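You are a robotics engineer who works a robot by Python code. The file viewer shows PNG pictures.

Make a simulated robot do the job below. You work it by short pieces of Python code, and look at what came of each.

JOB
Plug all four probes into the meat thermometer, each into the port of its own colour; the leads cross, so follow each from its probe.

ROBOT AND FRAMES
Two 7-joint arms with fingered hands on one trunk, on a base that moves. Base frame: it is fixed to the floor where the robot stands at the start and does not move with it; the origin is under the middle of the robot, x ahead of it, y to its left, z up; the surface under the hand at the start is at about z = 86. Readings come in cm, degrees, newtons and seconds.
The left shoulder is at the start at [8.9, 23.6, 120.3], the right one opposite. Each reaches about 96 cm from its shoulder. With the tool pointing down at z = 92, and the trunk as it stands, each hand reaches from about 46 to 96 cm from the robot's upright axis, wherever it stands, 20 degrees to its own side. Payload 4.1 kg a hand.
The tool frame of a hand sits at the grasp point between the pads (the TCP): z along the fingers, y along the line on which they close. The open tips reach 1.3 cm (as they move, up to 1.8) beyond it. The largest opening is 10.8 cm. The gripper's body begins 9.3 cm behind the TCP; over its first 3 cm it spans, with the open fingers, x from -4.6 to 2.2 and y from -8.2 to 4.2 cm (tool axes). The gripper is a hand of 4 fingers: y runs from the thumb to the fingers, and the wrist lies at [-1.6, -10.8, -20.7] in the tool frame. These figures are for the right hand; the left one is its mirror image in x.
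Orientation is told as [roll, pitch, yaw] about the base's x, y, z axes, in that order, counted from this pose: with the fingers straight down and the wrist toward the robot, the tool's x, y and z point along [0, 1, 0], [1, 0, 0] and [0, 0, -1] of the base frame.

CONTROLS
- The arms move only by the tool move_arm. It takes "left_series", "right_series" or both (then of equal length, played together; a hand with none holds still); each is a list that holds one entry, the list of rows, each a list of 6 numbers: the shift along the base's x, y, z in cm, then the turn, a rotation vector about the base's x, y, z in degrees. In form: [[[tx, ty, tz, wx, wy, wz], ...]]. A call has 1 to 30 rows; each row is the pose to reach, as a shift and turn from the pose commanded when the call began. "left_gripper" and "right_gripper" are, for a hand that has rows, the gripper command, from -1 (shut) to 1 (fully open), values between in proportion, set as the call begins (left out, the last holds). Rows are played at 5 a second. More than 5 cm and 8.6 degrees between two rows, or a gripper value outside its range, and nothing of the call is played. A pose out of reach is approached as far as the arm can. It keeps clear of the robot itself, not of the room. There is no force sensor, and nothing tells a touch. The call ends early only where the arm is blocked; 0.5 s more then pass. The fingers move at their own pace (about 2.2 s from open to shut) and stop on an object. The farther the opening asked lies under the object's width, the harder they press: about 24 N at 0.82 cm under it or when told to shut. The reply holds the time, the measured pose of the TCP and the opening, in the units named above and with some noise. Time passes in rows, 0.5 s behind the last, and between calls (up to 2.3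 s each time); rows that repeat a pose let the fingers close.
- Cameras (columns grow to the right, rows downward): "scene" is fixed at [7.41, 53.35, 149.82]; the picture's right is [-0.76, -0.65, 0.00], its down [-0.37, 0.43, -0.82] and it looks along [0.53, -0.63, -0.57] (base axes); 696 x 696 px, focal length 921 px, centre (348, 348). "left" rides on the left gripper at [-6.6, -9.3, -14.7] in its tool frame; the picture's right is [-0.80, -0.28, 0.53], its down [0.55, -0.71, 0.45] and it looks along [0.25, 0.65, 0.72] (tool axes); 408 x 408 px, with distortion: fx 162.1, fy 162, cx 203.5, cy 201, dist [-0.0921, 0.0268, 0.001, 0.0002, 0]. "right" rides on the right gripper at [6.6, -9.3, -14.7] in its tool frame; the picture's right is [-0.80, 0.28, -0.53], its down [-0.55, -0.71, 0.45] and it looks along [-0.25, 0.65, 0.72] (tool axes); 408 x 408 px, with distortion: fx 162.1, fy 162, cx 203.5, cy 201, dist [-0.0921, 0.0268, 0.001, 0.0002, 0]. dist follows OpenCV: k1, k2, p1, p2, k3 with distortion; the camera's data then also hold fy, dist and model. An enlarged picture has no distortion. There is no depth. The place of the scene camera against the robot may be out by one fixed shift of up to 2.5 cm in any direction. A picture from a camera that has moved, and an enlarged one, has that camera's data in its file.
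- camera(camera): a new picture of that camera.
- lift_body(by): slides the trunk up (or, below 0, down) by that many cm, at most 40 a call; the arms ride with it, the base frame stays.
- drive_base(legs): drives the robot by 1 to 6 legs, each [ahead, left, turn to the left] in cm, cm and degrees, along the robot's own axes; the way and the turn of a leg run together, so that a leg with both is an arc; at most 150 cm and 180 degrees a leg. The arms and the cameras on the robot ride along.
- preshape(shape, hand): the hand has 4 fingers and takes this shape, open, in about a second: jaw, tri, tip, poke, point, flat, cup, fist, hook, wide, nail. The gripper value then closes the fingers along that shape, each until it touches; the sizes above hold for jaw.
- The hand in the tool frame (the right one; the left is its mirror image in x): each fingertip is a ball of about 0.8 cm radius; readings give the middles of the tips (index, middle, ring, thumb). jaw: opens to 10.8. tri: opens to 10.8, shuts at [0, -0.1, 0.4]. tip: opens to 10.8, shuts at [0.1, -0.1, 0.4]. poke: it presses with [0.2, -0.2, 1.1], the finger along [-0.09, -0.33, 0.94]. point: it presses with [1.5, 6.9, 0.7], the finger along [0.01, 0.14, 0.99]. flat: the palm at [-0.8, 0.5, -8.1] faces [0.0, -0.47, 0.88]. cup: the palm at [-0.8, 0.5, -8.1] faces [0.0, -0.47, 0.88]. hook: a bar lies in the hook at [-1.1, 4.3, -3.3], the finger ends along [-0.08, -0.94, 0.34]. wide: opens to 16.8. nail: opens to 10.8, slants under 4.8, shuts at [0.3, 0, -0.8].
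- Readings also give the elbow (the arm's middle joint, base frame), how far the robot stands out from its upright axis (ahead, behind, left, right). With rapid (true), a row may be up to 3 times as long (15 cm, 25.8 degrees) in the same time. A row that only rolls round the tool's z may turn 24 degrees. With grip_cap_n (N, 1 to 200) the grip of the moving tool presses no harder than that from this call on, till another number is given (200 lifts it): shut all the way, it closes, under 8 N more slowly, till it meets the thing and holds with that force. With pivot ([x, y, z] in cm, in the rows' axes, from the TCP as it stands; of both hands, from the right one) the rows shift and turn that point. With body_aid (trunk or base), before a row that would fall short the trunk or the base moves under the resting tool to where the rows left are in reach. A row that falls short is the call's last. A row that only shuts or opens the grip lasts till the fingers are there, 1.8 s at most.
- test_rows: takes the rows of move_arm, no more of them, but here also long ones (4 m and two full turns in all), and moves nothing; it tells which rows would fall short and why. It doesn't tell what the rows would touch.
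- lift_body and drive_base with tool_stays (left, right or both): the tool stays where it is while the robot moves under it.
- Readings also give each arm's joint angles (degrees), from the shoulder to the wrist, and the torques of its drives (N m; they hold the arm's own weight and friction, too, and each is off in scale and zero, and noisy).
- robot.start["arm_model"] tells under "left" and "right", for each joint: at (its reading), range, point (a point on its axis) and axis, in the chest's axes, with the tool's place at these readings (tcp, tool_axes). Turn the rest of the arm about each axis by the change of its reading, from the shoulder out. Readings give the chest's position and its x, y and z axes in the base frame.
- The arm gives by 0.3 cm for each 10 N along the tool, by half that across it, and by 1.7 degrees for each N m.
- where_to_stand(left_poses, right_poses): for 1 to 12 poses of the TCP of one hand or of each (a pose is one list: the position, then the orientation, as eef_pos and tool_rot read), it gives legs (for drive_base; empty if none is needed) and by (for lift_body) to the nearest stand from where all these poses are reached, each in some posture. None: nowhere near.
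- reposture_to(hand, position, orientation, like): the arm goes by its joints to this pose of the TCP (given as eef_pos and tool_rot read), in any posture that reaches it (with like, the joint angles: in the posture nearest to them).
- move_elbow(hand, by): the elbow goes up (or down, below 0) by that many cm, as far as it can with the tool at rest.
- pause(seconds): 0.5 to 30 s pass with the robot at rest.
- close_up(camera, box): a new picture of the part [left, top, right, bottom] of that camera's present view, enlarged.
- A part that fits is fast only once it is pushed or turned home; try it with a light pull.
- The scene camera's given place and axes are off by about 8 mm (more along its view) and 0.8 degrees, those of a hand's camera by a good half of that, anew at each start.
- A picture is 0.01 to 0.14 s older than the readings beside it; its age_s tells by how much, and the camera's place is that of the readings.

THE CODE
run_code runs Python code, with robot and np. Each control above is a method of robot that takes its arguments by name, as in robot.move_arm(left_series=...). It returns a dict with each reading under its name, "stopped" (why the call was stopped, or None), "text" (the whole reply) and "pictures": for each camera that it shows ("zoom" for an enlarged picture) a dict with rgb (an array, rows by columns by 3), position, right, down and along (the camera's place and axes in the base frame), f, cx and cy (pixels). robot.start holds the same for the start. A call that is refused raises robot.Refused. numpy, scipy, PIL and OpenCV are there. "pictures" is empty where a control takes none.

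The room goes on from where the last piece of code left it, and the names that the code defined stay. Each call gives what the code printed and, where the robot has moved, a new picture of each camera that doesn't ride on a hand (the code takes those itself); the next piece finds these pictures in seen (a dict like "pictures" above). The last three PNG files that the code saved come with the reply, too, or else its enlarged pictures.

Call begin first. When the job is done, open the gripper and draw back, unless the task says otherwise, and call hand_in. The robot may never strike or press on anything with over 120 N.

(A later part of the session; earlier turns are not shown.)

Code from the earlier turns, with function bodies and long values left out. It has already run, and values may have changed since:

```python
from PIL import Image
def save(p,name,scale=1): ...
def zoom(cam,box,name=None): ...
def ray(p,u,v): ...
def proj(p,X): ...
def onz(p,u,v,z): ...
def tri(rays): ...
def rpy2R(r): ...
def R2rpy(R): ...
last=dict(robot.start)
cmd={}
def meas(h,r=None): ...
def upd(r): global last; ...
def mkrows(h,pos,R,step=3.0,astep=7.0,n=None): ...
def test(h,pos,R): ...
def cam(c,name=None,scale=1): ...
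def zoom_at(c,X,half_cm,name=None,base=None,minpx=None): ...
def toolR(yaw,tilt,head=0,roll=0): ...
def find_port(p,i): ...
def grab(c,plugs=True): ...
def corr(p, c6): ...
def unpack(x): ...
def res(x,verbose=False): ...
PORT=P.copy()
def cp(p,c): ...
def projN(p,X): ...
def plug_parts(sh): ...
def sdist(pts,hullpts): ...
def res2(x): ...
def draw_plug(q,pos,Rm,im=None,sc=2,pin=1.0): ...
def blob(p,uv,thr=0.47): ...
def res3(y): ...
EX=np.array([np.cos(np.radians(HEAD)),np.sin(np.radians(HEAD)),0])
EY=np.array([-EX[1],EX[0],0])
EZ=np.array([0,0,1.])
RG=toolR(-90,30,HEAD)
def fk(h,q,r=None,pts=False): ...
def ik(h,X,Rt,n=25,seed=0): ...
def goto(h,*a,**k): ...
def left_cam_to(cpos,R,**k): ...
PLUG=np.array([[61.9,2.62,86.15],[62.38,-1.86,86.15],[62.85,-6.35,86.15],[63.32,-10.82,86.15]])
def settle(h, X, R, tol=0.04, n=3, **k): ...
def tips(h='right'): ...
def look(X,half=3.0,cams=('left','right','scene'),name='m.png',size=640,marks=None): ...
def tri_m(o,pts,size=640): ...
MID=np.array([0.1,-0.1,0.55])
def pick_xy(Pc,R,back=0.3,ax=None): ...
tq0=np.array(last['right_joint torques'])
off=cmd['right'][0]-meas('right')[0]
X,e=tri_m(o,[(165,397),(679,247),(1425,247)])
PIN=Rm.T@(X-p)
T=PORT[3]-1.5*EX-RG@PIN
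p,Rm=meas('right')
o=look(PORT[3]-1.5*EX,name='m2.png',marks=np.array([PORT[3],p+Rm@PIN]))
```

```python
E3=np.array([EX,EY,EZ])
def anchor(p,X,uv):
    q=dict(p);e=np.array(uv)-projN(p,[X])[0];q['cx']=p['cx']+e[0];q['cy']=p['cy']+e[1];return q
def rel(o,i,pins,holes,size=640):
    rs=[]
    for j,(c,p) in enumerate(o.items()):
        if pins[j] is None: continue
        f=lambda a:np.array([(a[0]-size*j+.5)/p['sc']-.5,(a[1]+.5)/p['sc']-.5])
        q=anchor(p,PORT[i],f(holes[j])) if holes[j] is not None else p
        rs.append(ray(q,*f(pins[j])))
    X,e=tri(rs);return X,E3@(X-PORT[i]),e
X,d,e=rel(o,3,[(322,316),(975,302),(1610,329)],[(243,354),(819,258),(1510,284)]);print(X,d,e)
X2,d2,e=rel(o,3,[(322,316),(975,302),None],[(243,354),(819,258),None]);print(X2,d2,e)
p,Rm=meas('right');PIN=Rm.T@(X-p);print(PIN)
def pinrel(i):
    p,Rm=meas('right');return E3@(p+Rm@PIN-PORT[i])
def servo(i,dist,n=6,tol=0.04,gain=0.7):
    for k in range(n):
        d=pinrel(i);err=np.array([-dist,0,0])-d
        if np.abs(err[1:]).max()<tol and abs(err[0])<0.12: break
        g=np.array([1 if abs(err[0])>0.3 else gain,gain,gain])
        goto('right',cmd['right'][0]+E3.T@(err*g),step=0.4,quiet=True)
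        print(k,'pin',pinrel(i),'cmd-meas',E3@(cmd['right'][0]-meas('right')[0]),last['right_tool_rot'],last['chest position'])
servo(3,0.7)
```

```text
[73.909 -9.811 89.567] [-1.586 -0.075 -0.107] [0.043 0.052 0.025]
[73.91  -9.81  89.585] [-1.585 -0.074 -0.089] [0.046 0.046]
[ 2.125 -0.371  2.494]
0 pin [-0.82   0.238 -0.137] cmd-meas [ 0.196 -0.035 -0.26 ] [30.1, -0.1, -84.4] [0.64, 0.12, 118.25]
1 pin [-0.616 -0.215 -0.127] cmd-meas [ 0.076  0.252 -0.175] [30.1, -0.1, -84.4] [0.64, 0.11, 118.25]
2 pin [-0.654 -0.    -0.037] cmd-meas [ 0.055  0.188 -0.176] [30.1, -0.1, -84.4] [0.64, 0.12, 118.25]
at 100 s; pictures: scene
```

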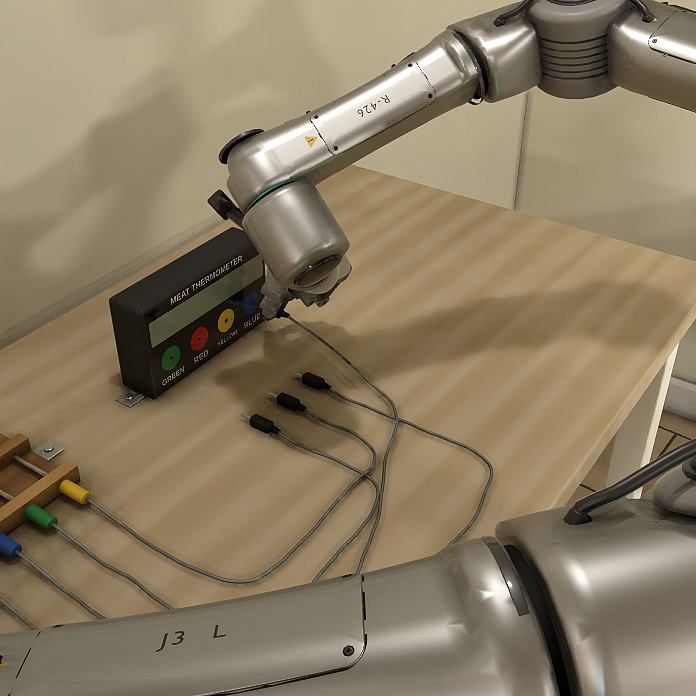

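```python
def lookp(i,name='m.png',half=1.6):
    p,Rm=meas('right')
    return look(PORT[i]-0.6*EX,half=half,name=name,marks=np.array([PORT[i],p+Rm@PIN]))
o=lookp(3)
print(last['right_joint angles'],last['right_joint torques'])
```

```text
[92.0, 30.4, -95.5, 79.2, -120.9, 92.6, -14.5] [24.2, 7.14, 8.5, -1.38, -0.27, 0.59, 0.05]
at 100 s; pictures: m.png
```

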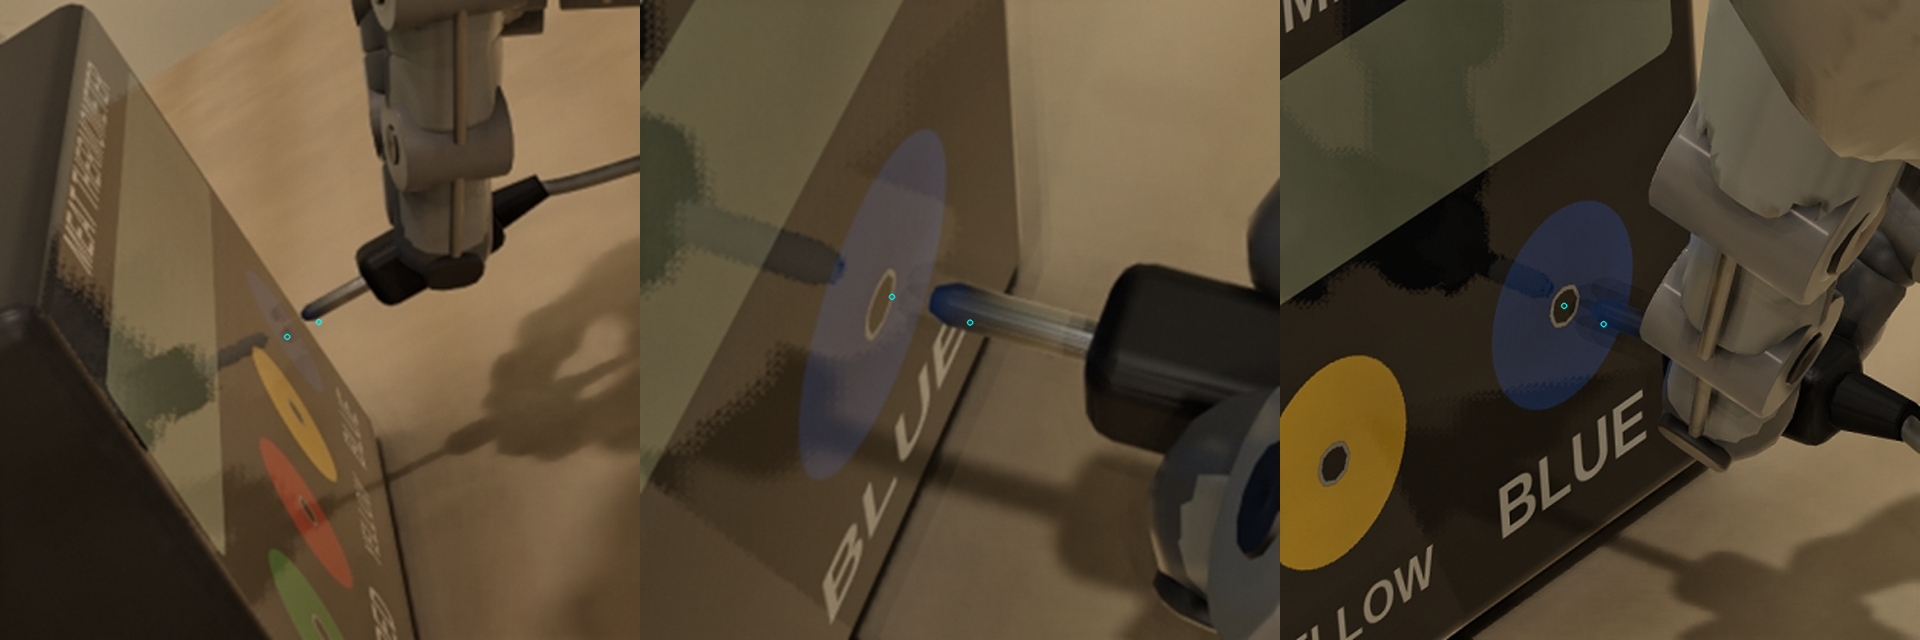

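```python
X,d,e=rel(o,3,[(311,313),(948,305),(1604,314)],[(285,332),(880,304),(1564,306)]);print(d,e)
X2,d2,e=rel(o,3,[(311,313),(948,305),None],[(285,332),(880,304),None]);print(d2,e)
for c in o:
    q=o[c];b=projN(q,[PORT[3]])[0]
    print(c,[(np.round((projN(q,[PORT[3]+a])[0]-b)*q['sc'])).tolist() for a in (-EX,EY,EZ)])
for k in range(3):
    r=upd(robot.pause(seconds=0.5));b=cam('right');print(r['right_eef_pos'],r['right_tool_rot'],b['position'],b['along'],r['right_joint angles'])
```

```text
[-0.56  -0.13   0.042] [0.034 0.042 0.021]
[-0.558 -0.128  0.058] [0.036 0.036]
left [[47.0, -25.0], [2.0, 17.0], [-28.0, -40.0]]
right [[119.0, 36.0], [-52.0, 108.0], [-8.0, -70.0]]
scene [[60.0, 24.0], [-50.0, 34.0], [-4.0, -66.0]]
[71.79, -10.32, 90.72] [30.1, -0.1, -84.4] [ 69.18  -1.17 106.85] [ 0.207 -0.632 -0.747] [92.0, 30.4, -95.5, 79.2, -120.9, 92.6, -14.5]
[71.79, -10.32, 90.72] [30.1, -0.1, -84.4] [ 69.18  -1.18 106.85] [ 0.207 -0.632 -0.747] [92.0, 30.4, -95.5, 79.2, -120.9, 92.6, -14.5]
[71.79, -10.32, 90.72] [30.1, -0.1, -84.4] [ 69.18  -1.18 106.85] [ 0.207 -0.632 -0.747] [92.0, 30.4, -95.5, 79.2, -120.9, 92.6, -14.5]
at 102 s; pictures: scene
```

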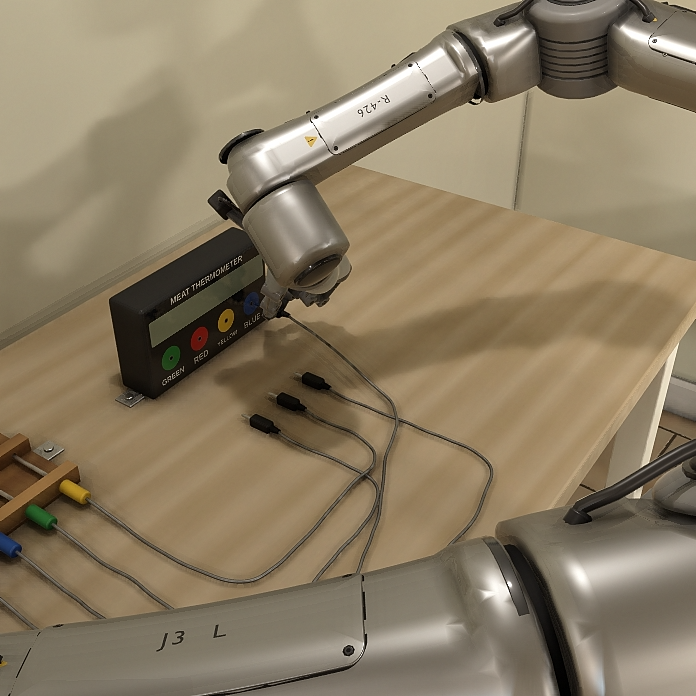

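```python
def nudge(dx=0,dy=0,dz=0,step=0.25,**k):
    p0=meas('right')[0]
    goto('right',cmd['right'][0]+E3.T@np.array([dx,dy,dz]),step=step,quiet=True,**k)
    print('moved',E3@(meas('right')[0]-p0),'cmd-meas',E3@(cmd['right'][0]-meas('right')[0]),last['right_tool_rot'],last['right_joint torques'],'w',last['right_gripper_width'])
def lookp(i,name='m.png',half=1.6):
    return look(PORT[i]-0.6*EX,half=half,name=name)
nudge(0.25,0.03,-0.02)
o=lookp(3)
```

```text
moved [ 0.041  0.106 -0.03 ] cmd-meas [ 0.265  0.121 -0.156] [30.1, -0.1, -84.3] [24.59, 7.86, 8.32, -0.93, -0.29, 0.6, 0.13] w 0.71
at 103 s; pictures: scene, m.png
```

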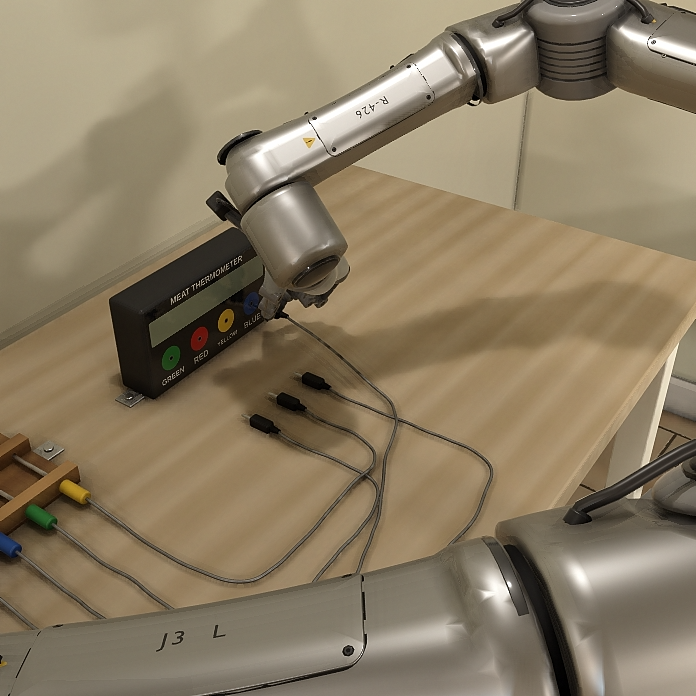

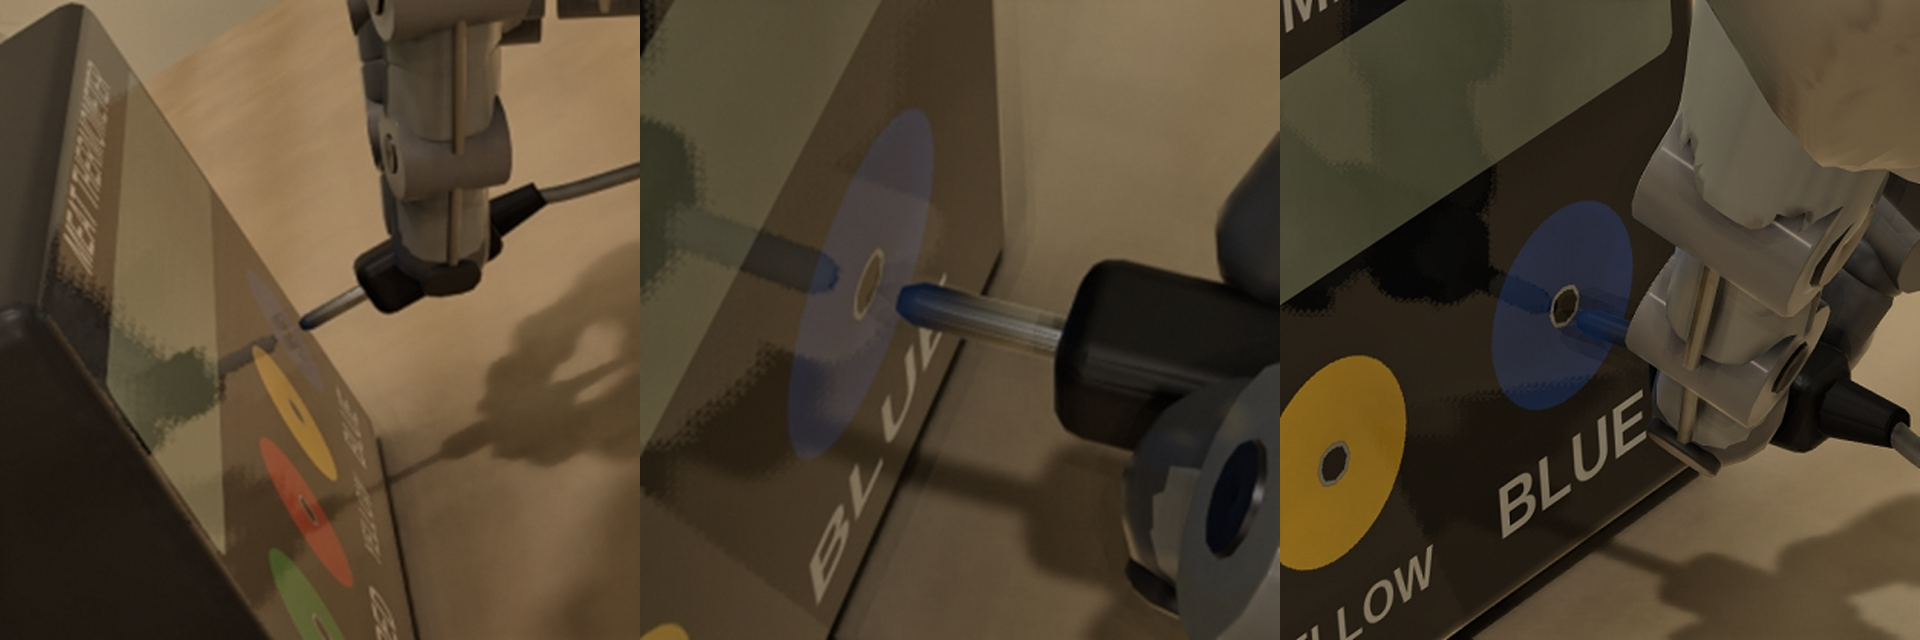

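```python
print(rel(o,3,[(308,323),(914,303),(1589,323)],[(285,332),(869,285),(1564,306)])[1:])
nudge(0.55,-0.03,0.05,step=0.14)
o=lookp(3)
```

```text
(array([-0.423,  0.013, -0.065]), array([0.037, 0.045, 0.026]))
moved [ 0.679 -0.04   0.02 ] cmd-meas [ 0.135  0.131 -0.126] [30.1, -0.1, -84.3] [24.91, 7.76, 8.48, -1.59, -0.72, 0.35, 0.13] w 0.7
at 104 s; pictures: scene, m.png
```

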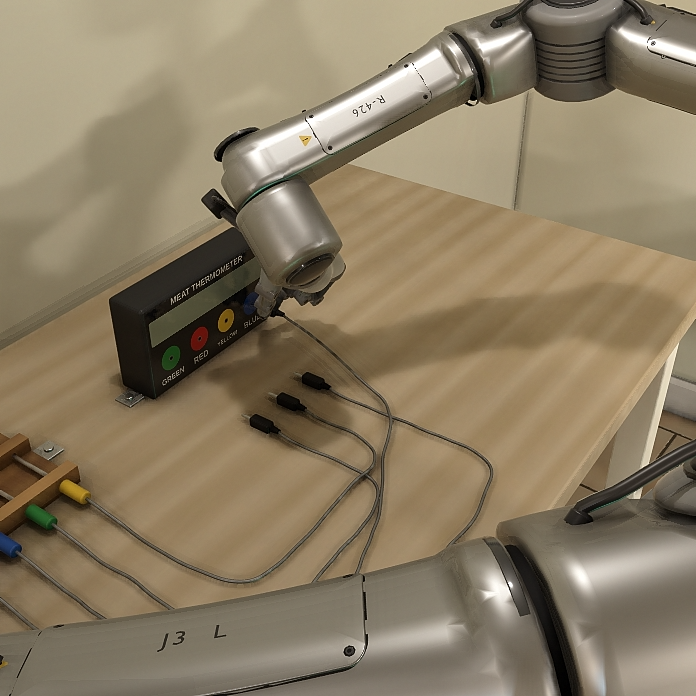

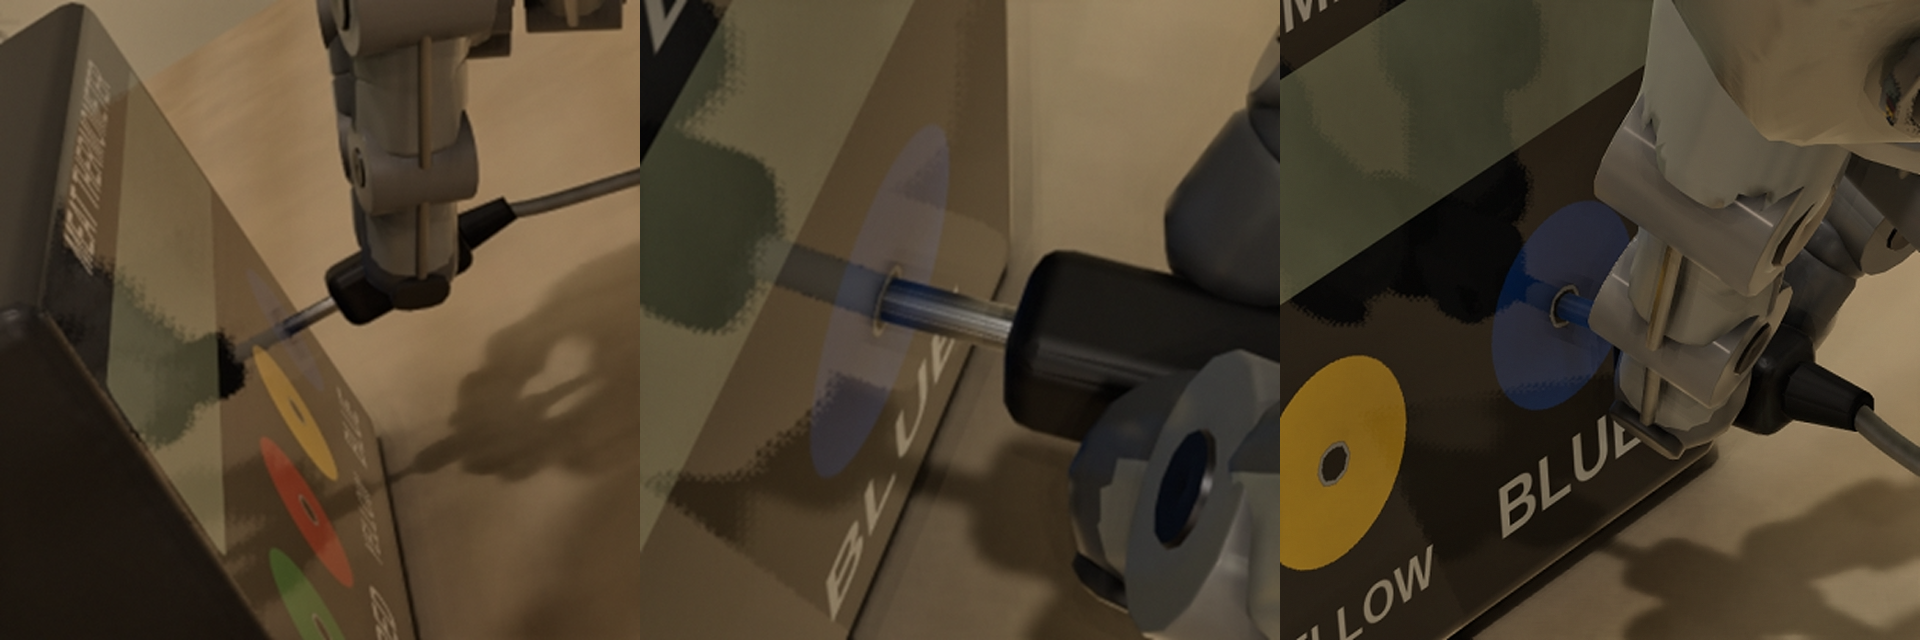

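```python
for k in range(4): nudge(0.3,0,0,step=0.15)
o=lookp(3)
```

```text
moved [0.317 0.148 0.15 ] cmd-meas [ 0.118 -0.017 -0.276] [30.1, -0.1, -84.3] [24.53, 8.81, 7.88, -2.04, -0.87, 0.34, 0.21] w 0.7
moved [ 0.165 -0.057 -0.04 ] cmd-meas [ 0.253  0.04  -0.236] [30.1, -0.1, -84.4] [25.13, 7.6, 8.72, -2.51, -1.19, 0.07, 0.19] w 0.59
moved [ 0.058 -0.026 -0.05 ] cmd-meas [ 0.496  0.067 -0.186] [29.9, 0.0, -84.2] [26.08, 8.96, 8.52, -4.36, -2.29, -0.32, 0.3] w 0.62
moved [ 0.401 -0.011  0.12 ] cmd-meas [ 0.395  0.078 -0.306] [29.9, 0.0, -84.0] [26.26, 9.72, 8.36, -4.63, -2.58, -0.39, 0.44] w 0.62
at 108 s; pictures: scene, m.png
```

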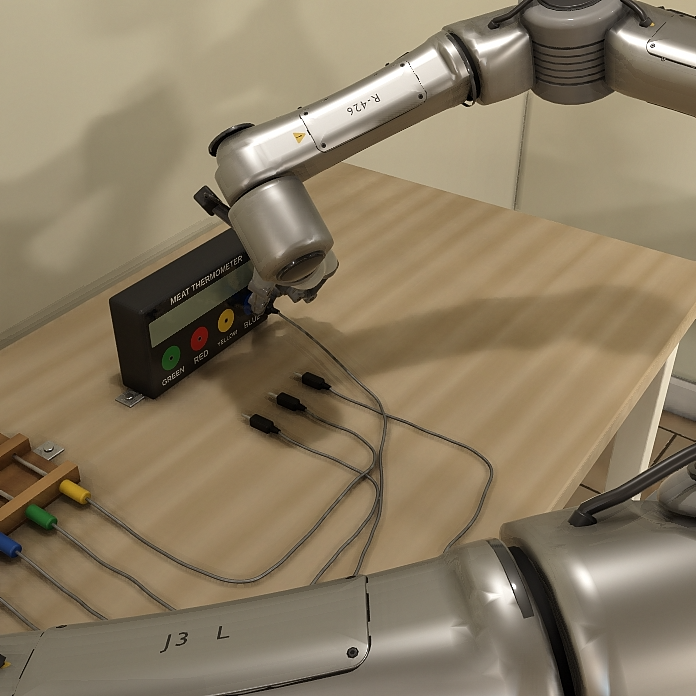

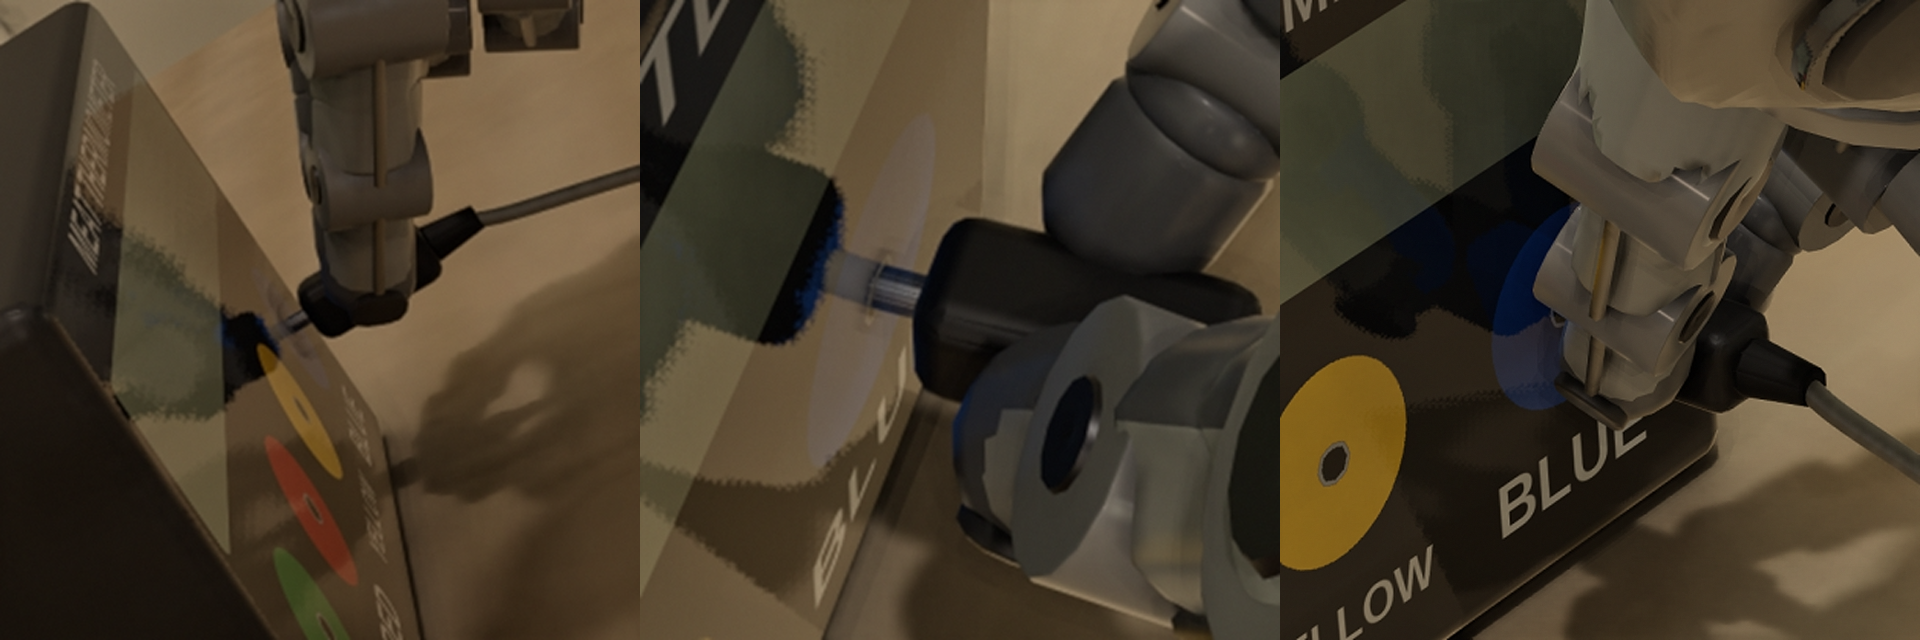

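```python
nudge(-0.3,0,-0.12,step=0.15)
goto('right',grip=-0.58,hold=4);print(last['right_fingertips'],last['right_joint torques'])
o=lookp(3,half=2.5)
p,Rm=meas('right');print('ball mid rel port',E3@(p+Rm@MID-PORT[3]))
```

```text
moved [-0.274  0.069 -0.15 ] cmd-meas [ 0.369  0.009 -0.276] [30.0, 0.1, -84.2] [24.05, 9.23, 7.39, -2.41, -0.88, 0.68, 0.18] w 0.62
right cmd [73.516 -9.943 90.464] [ 30.   -0.  -84.1] meas [73.5, -10.12, 90.69] [30.1, -0.1, -84.3] w 2.33 t 111.1
[[0.14, 1.9, 0.42], [-0.97, -0.37, -5.05], [-2.72, -0.82, -5.98], [-0.06, -2.01, 0.25]] [24.59, 7.22, 8.38, -1.19, -0.29, 0.59, 0.07]
ball mid rel port [-1.662 -0.242  0.59 ]
at 111 s; pictures: scene, m.png
```

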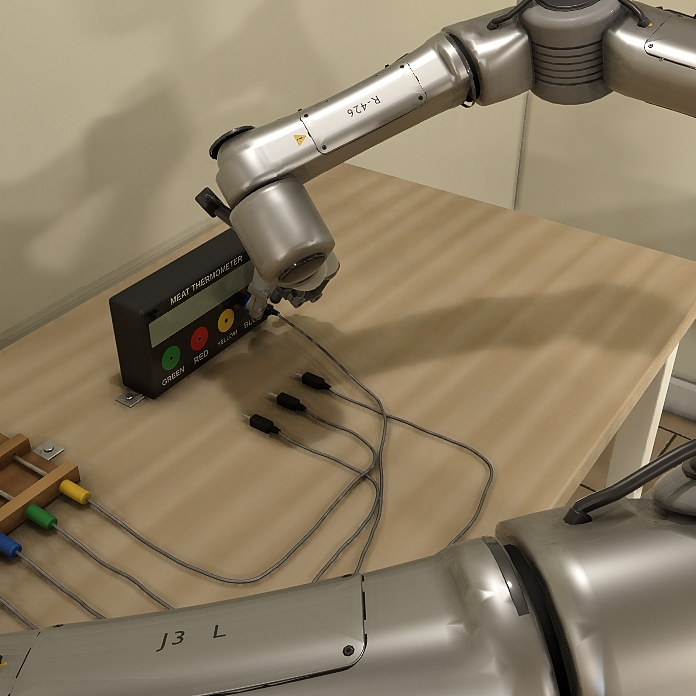

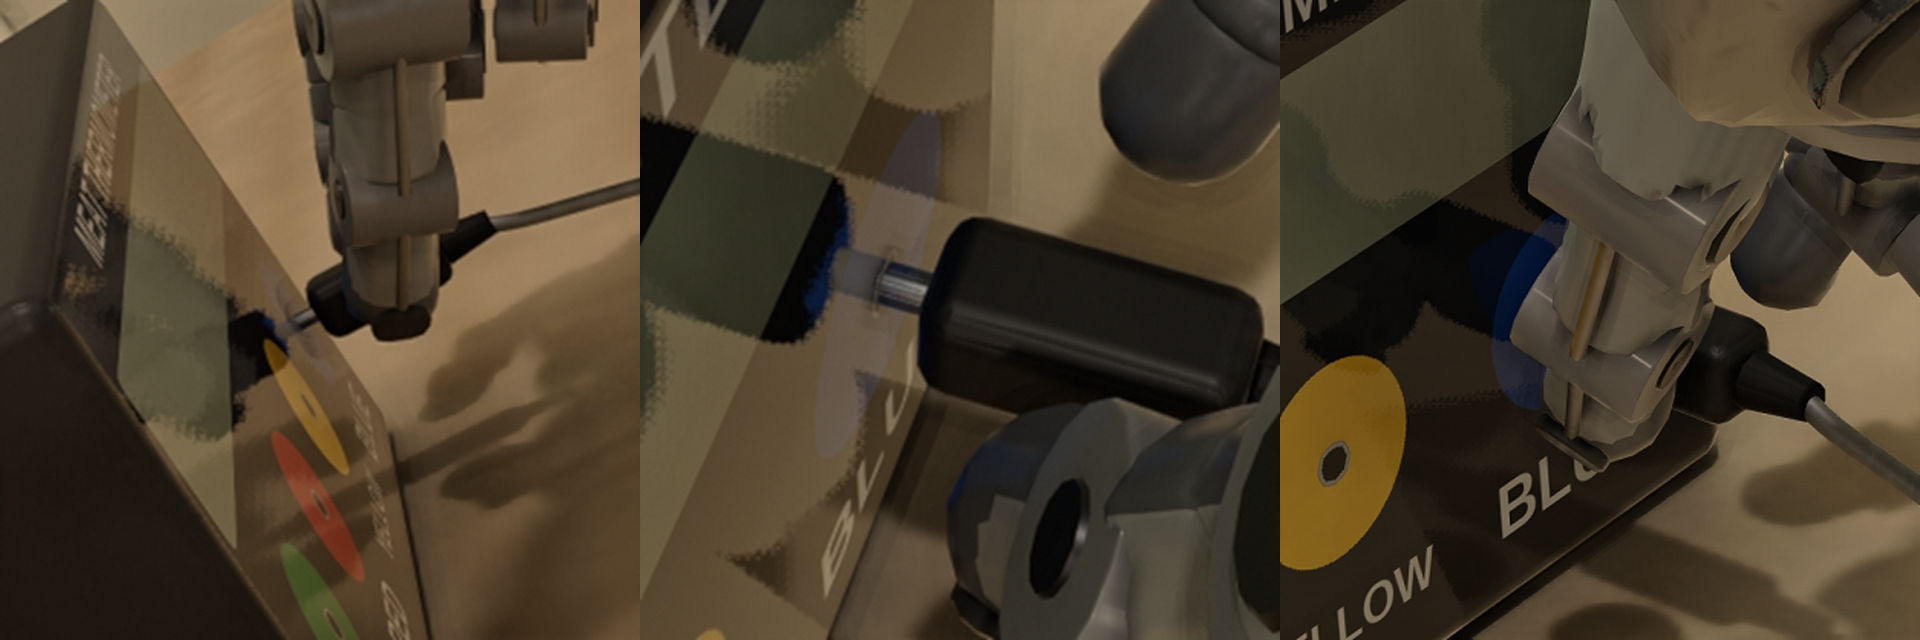

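```python
def tcprel(i): return E3@(meas('right')[0]-PORT[i])
def settle_rel(i,d,**k): settle('right',PORT[i]+E3.T@np.array(d),RG,**k);print('tcp rel',tcprel(i))
print(tcprel(3))
settle_rel(3,[-2.5,-0.3,0.45],step=0.4,tol=0.08,n=2)
goto('right',grip=-1,hold=5,grip_cap_n=200);print(last['right_fingertips'],last['right_joint torques'],tcprel(3))
o=lookp(3,'m1.png',half=2.5)
for k in range(3): nudge(0.3,0,0,step=0.15)
print(tcprel(3))
o=lookp(3,'m2.png',half=2.5)
```

```text
[-2.025 -0.34   1.016]
right want [ 73.023 -10.129  90.124] meas [ 72.98 -10.19  90.12] [30.0, -0.1, -84.3] cmd [ 73.117 -10.049  89.938] w 2.33 t 112.6
tcp rel [-2.549 -0.356  0.446]
right cmd [ 73.117 -10.049  89.938] [ 30.   -0.  -84.1] meas [72.97, -10.17, 90.12] [30.0, -0.1, -84.3] w 0.46 t 115.3
[[0.17, 0.53, 0.39], [-0.92, -0.39, -6.36], [-2.62, -0.38, -7.13], [0.02, -1.55, 0.3]] [24.6, 7.83, 8.37, -1.3, -0.35, 0.7, 0.09] [-2.557 -0.335  0.446]
moved [0.061 0.004 0.02 ] cmd-meas [ 0.398  0.102 -0.202] [29.7, -0.1, -84.2] [26.66, 8.45, 9.03, -3.66, -1.99, -0.15, 0.31] w 0.46
moved [ 0.289 -0.02   0.01 ] cmd-meas [ 0.408  0.122 -0.212] [29.7, -0.1, -84.2] [27.28, 9.37, 9.03, -3.32, -2.06, -0.15, 0.42] w 0.48
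moved [ 0.161  0.003 -0.09 ] cmd-meas [ 0.547  0.118 -0.122] [29.7, -0.1, -84.2] [27.96, 9.77, 9.1, -4.27, -2.64, -0.4, 0.49] w 0.44
[-2.046 -0.348  0.386]
at 118 s; pictures: scene, m1.png, m2.png
```

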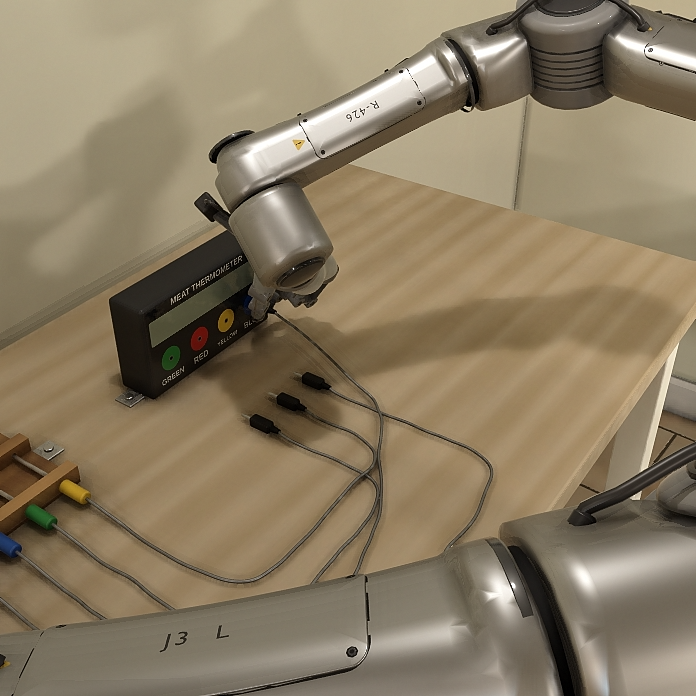

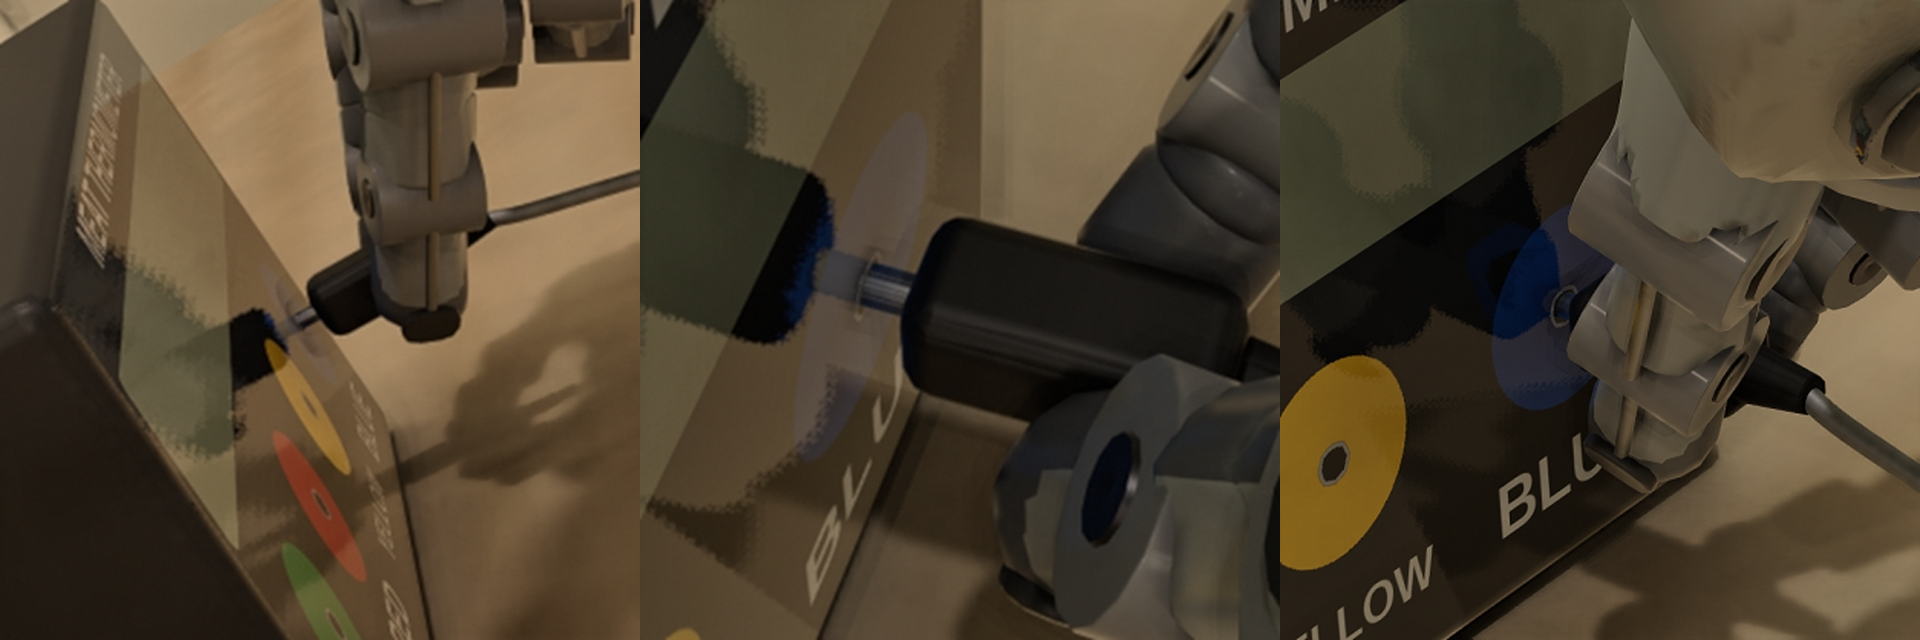

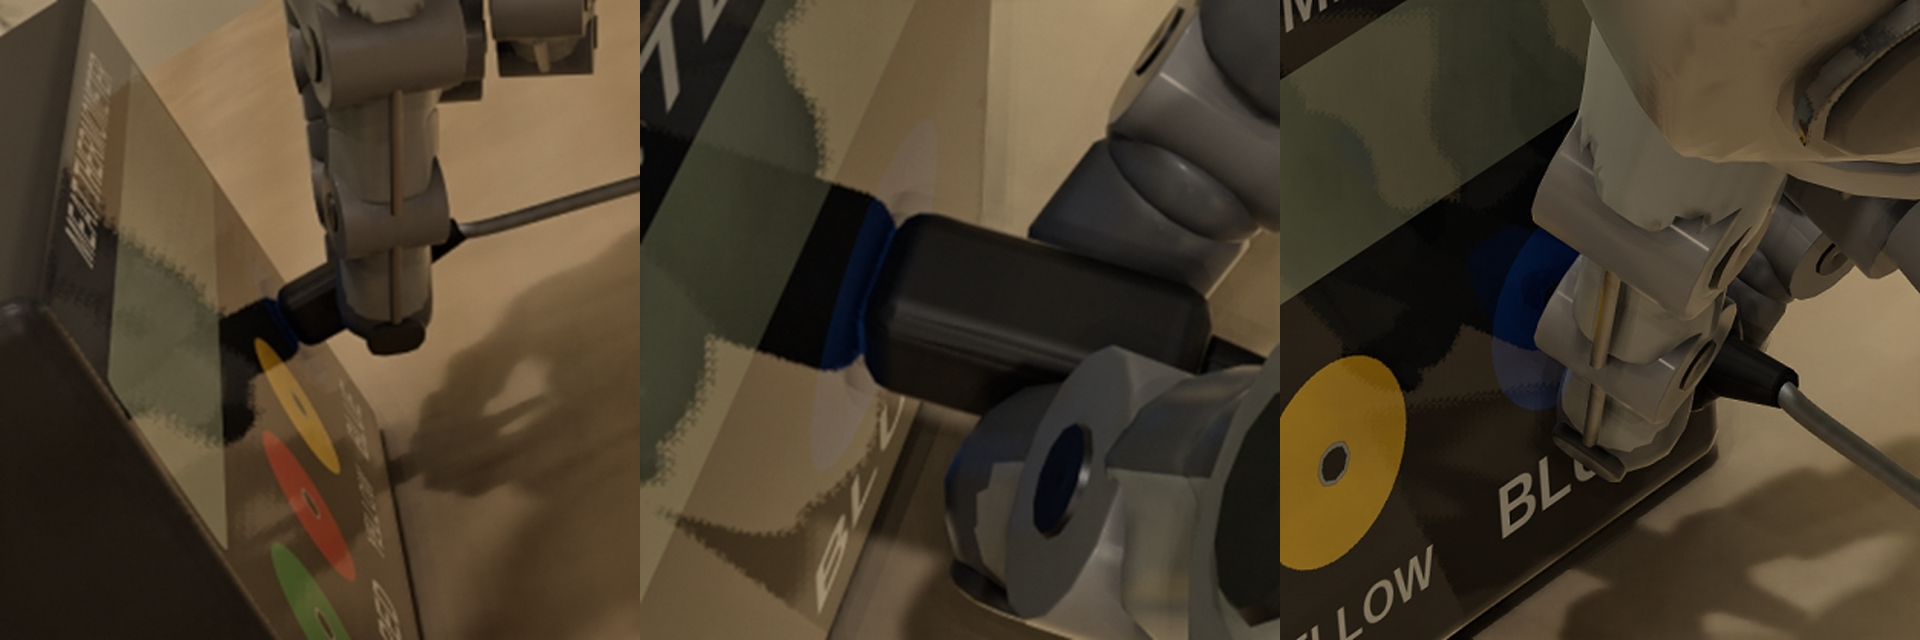

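```python
nudge(0.3,0,0,step=0.15)
o=look(PORT[3]-0.6*EX,half=1.5,cams=('right',),name='a.png')
nudge(-0.6,0,0,step=0.2)
nudge(-0.2,0,0,step=0.2)
nudge(-0.15,0,0,step=0.2)
o=look(PORT[3]-0.6*EX,half=1.5,cams=('right',),name='b.png')
Image.fromarray(np.hstack([np.array(Image.open(f)) for f in('a.png','b.png')])).save('m.png')
import os;os.remove('a.png');os.remove('b.png')
```

```text
moved [0.043 0.126 0.07 ] cmd-meas [ 0.804 -0.008 -0.192] [29.6, 0.0, -84.3] [30.21, 10.1, 10.08, -6.65, -4.14, -1.51, 0.68] w 0.44
moved [-0.158 -0.074 -0.04 ] cmd-meas [ 0.362  0.066 -0.152] [29.8, -0.1, -84.2] [26.03, 9.15, 8.32, -2.82, -1.38, 0.35, 0.27] w 0.43
moved [-0.042 -0.016  0.   ] cmd-meas [ 0.204  0.082 -0.152] [30.1, 0.1, -84.3] [24.74, 8.33, 7.89, -1.6, -0.41, 0.82, 0.13] w 0.43
moved [-0.004  0.061 -0.02 ] cmd-meas [ 0.058  0.021 -0.132] [30.1, 0.0, -84.3] [23.64, 8.1, 7.48, -0.98, 0.11, 1.17, 0.01] w 0.43
at 121 s; pictures: scene, m.png
```

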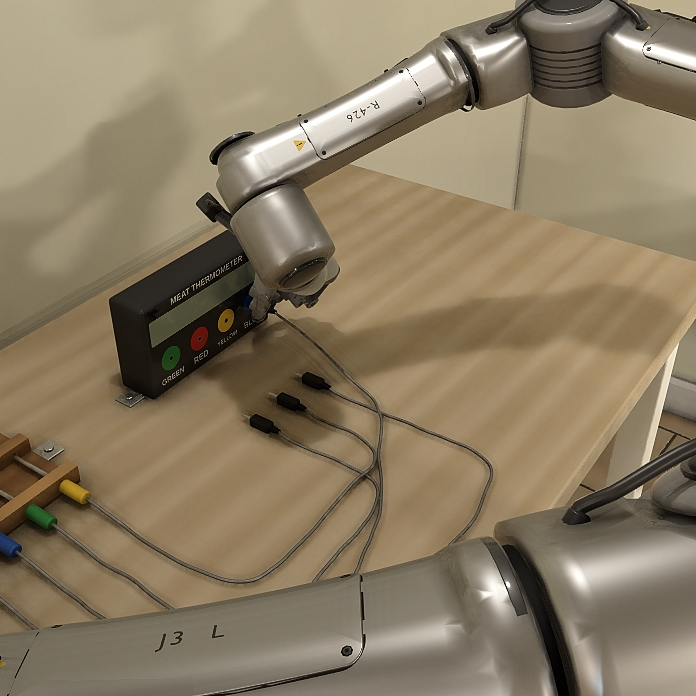

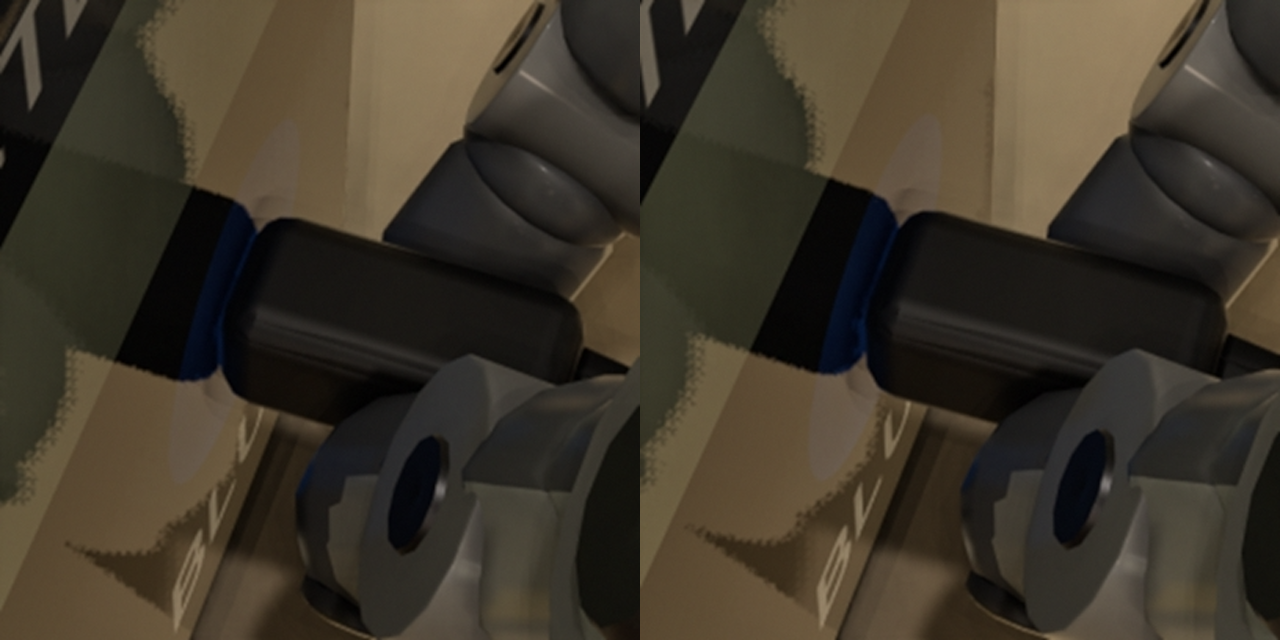

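```python
nudge(0.3,0,0,step=0.2)
goto('right',grip=-0.56,hold=4)
goto('right',cmd['right'][0]-1.5*EX+[0,0,3.5],step=1.0)
goto('right',[66,-8,97],step=2.0)
for X in ([62,10,87.3],[61.3,2.5,87.3],[73.5,3.3,90]): print(X,test('right',X,RG))
zoom('scene',[100,250,460,610],'z.png')
cam('right','r.png',2);
```

```text
moved [0.051 0.005 0.01 ] cmd-meas [ 0.307  0.017 -0.142] [29.9, -0.1, -84.3] [25.81, 8.02, 8.61, -2.57, -1.19, 0.32, 0.22] w 0.43
right cmd [73.664 -9.992 89.938] [ 30.   -0.  -84.1] meas [73.48, -10.14, 90.1] [30.0, 0.0, -84.4] w 2.31 t 124.3
right cmd [ 72.172 -10.146  93.438] [ 30.   -0.  -84.1] meas [72.2, -10.29, 93.66] [30.2, 0.0, -84.3] w 2.31 t 125.6
right cmd [66. -8. 97.] [ 30.   -0.  -84.1] meas [65.82, -8.14, 97.15] [30.0, -0.1, -84.4] w 2.31 t 127.3
[62, 10, 87.3] every row is in reach
right fingertips at the last pose, as now bent (base frame): [[62.3, 7.9, 87.1], [58.5, 9.9, 91.5], [56.5, 10.1, 91.3], [61.7, 11.9, 87.2]]
[61.3, 2.5, 87.3] every row is in reach
right fingertips at the last pose, as now bent (base frame): [[61.6, 0.4, 87.1], [57.8, 2.4, 91.5], [55.8, 2.6, 91.3], [61.0, 4.4, 87.2]]
[73.5, 3.3, 90] every row is in reach
right fingertips at the last pose, as now bent (base frame): [[73.8, 1.2, 89.8], [70.0, 3.2, 94.2], [68.0, 3.4, 94.0], [73.2, 5.2, 89.9]]
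at 127 s; pictures: scene, z.png, r.png
```

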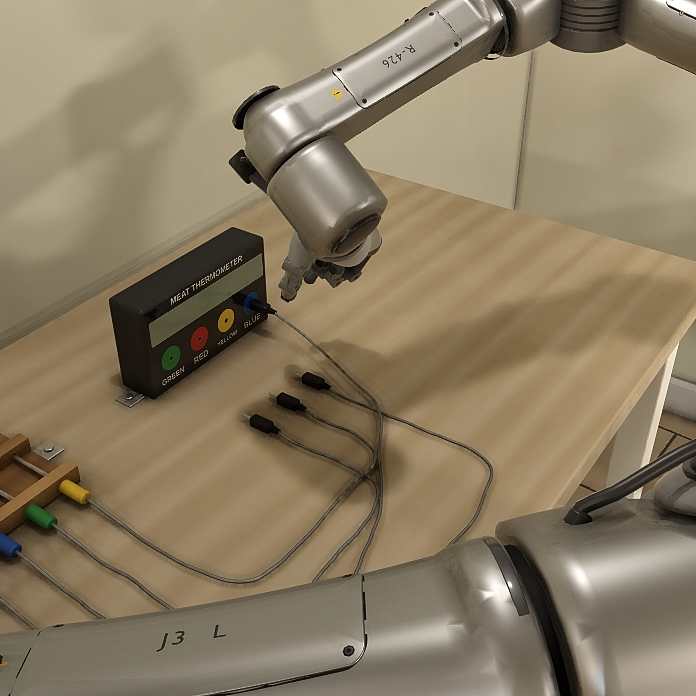

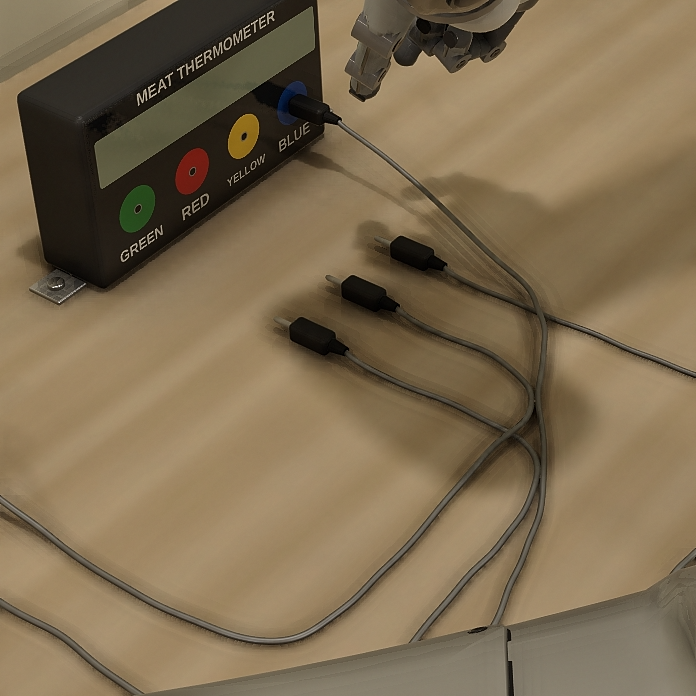

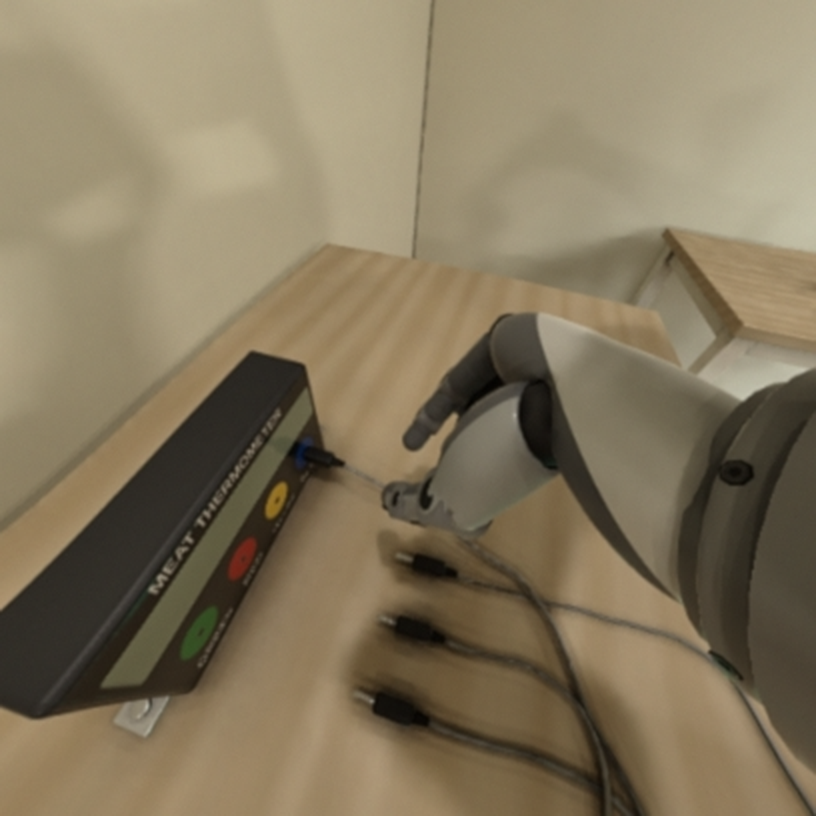

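```python
def approach(Pc,R,ax=None,back=0.3,name='m.png'):
    T=pick_xy(Pc,R,back,ax)
    goto('right',T+[0,0,94],R,quiet=True,step=2.5)
    goto('right',T+[0,0,89.5],R,step=1.5,quiet=True)
    settle('right',T+[0,0,88.2],R,step=0.7,tol=0.1,n=1)
    print(last['right_joint torques'])
    off=cmd['right'][0]-meas('right')[0];off[2]=-0.18
    goto('right',T+[0,0,87.28]+off,R,step=0.4);print(last['right_joint torques'],last['right_joint angles'])
    return look(Pc,name=name)
o=approach(PLUG[1],RG)
```

```text
right want [61.732 -1.977 88.2  ] meas [61.92 -1.92 88.25] [30.0, -0.2, -84.3] cmd [61.854 -1.765 87.95 ] w 2.31 t 131.0
[21.94, 7.51, 8.17, -0.51, -0.03, 0.82, 0.12]
right cmd [61.667 -1.822 87.1  ] [ 30.   -0.  -84.1] meas [61.63, -1.95, 87.51] [30.0, 0.0, -84.4] w 2.32 t 132.1
[21.18, 6.65, 8.01, -0.92, 0.09, 0.69, 0.0] [95.6, 18.8, -101.5, 86.6, -113.5, 96.7, 4.1]
at 132 s; pictures: scene, m.png
```

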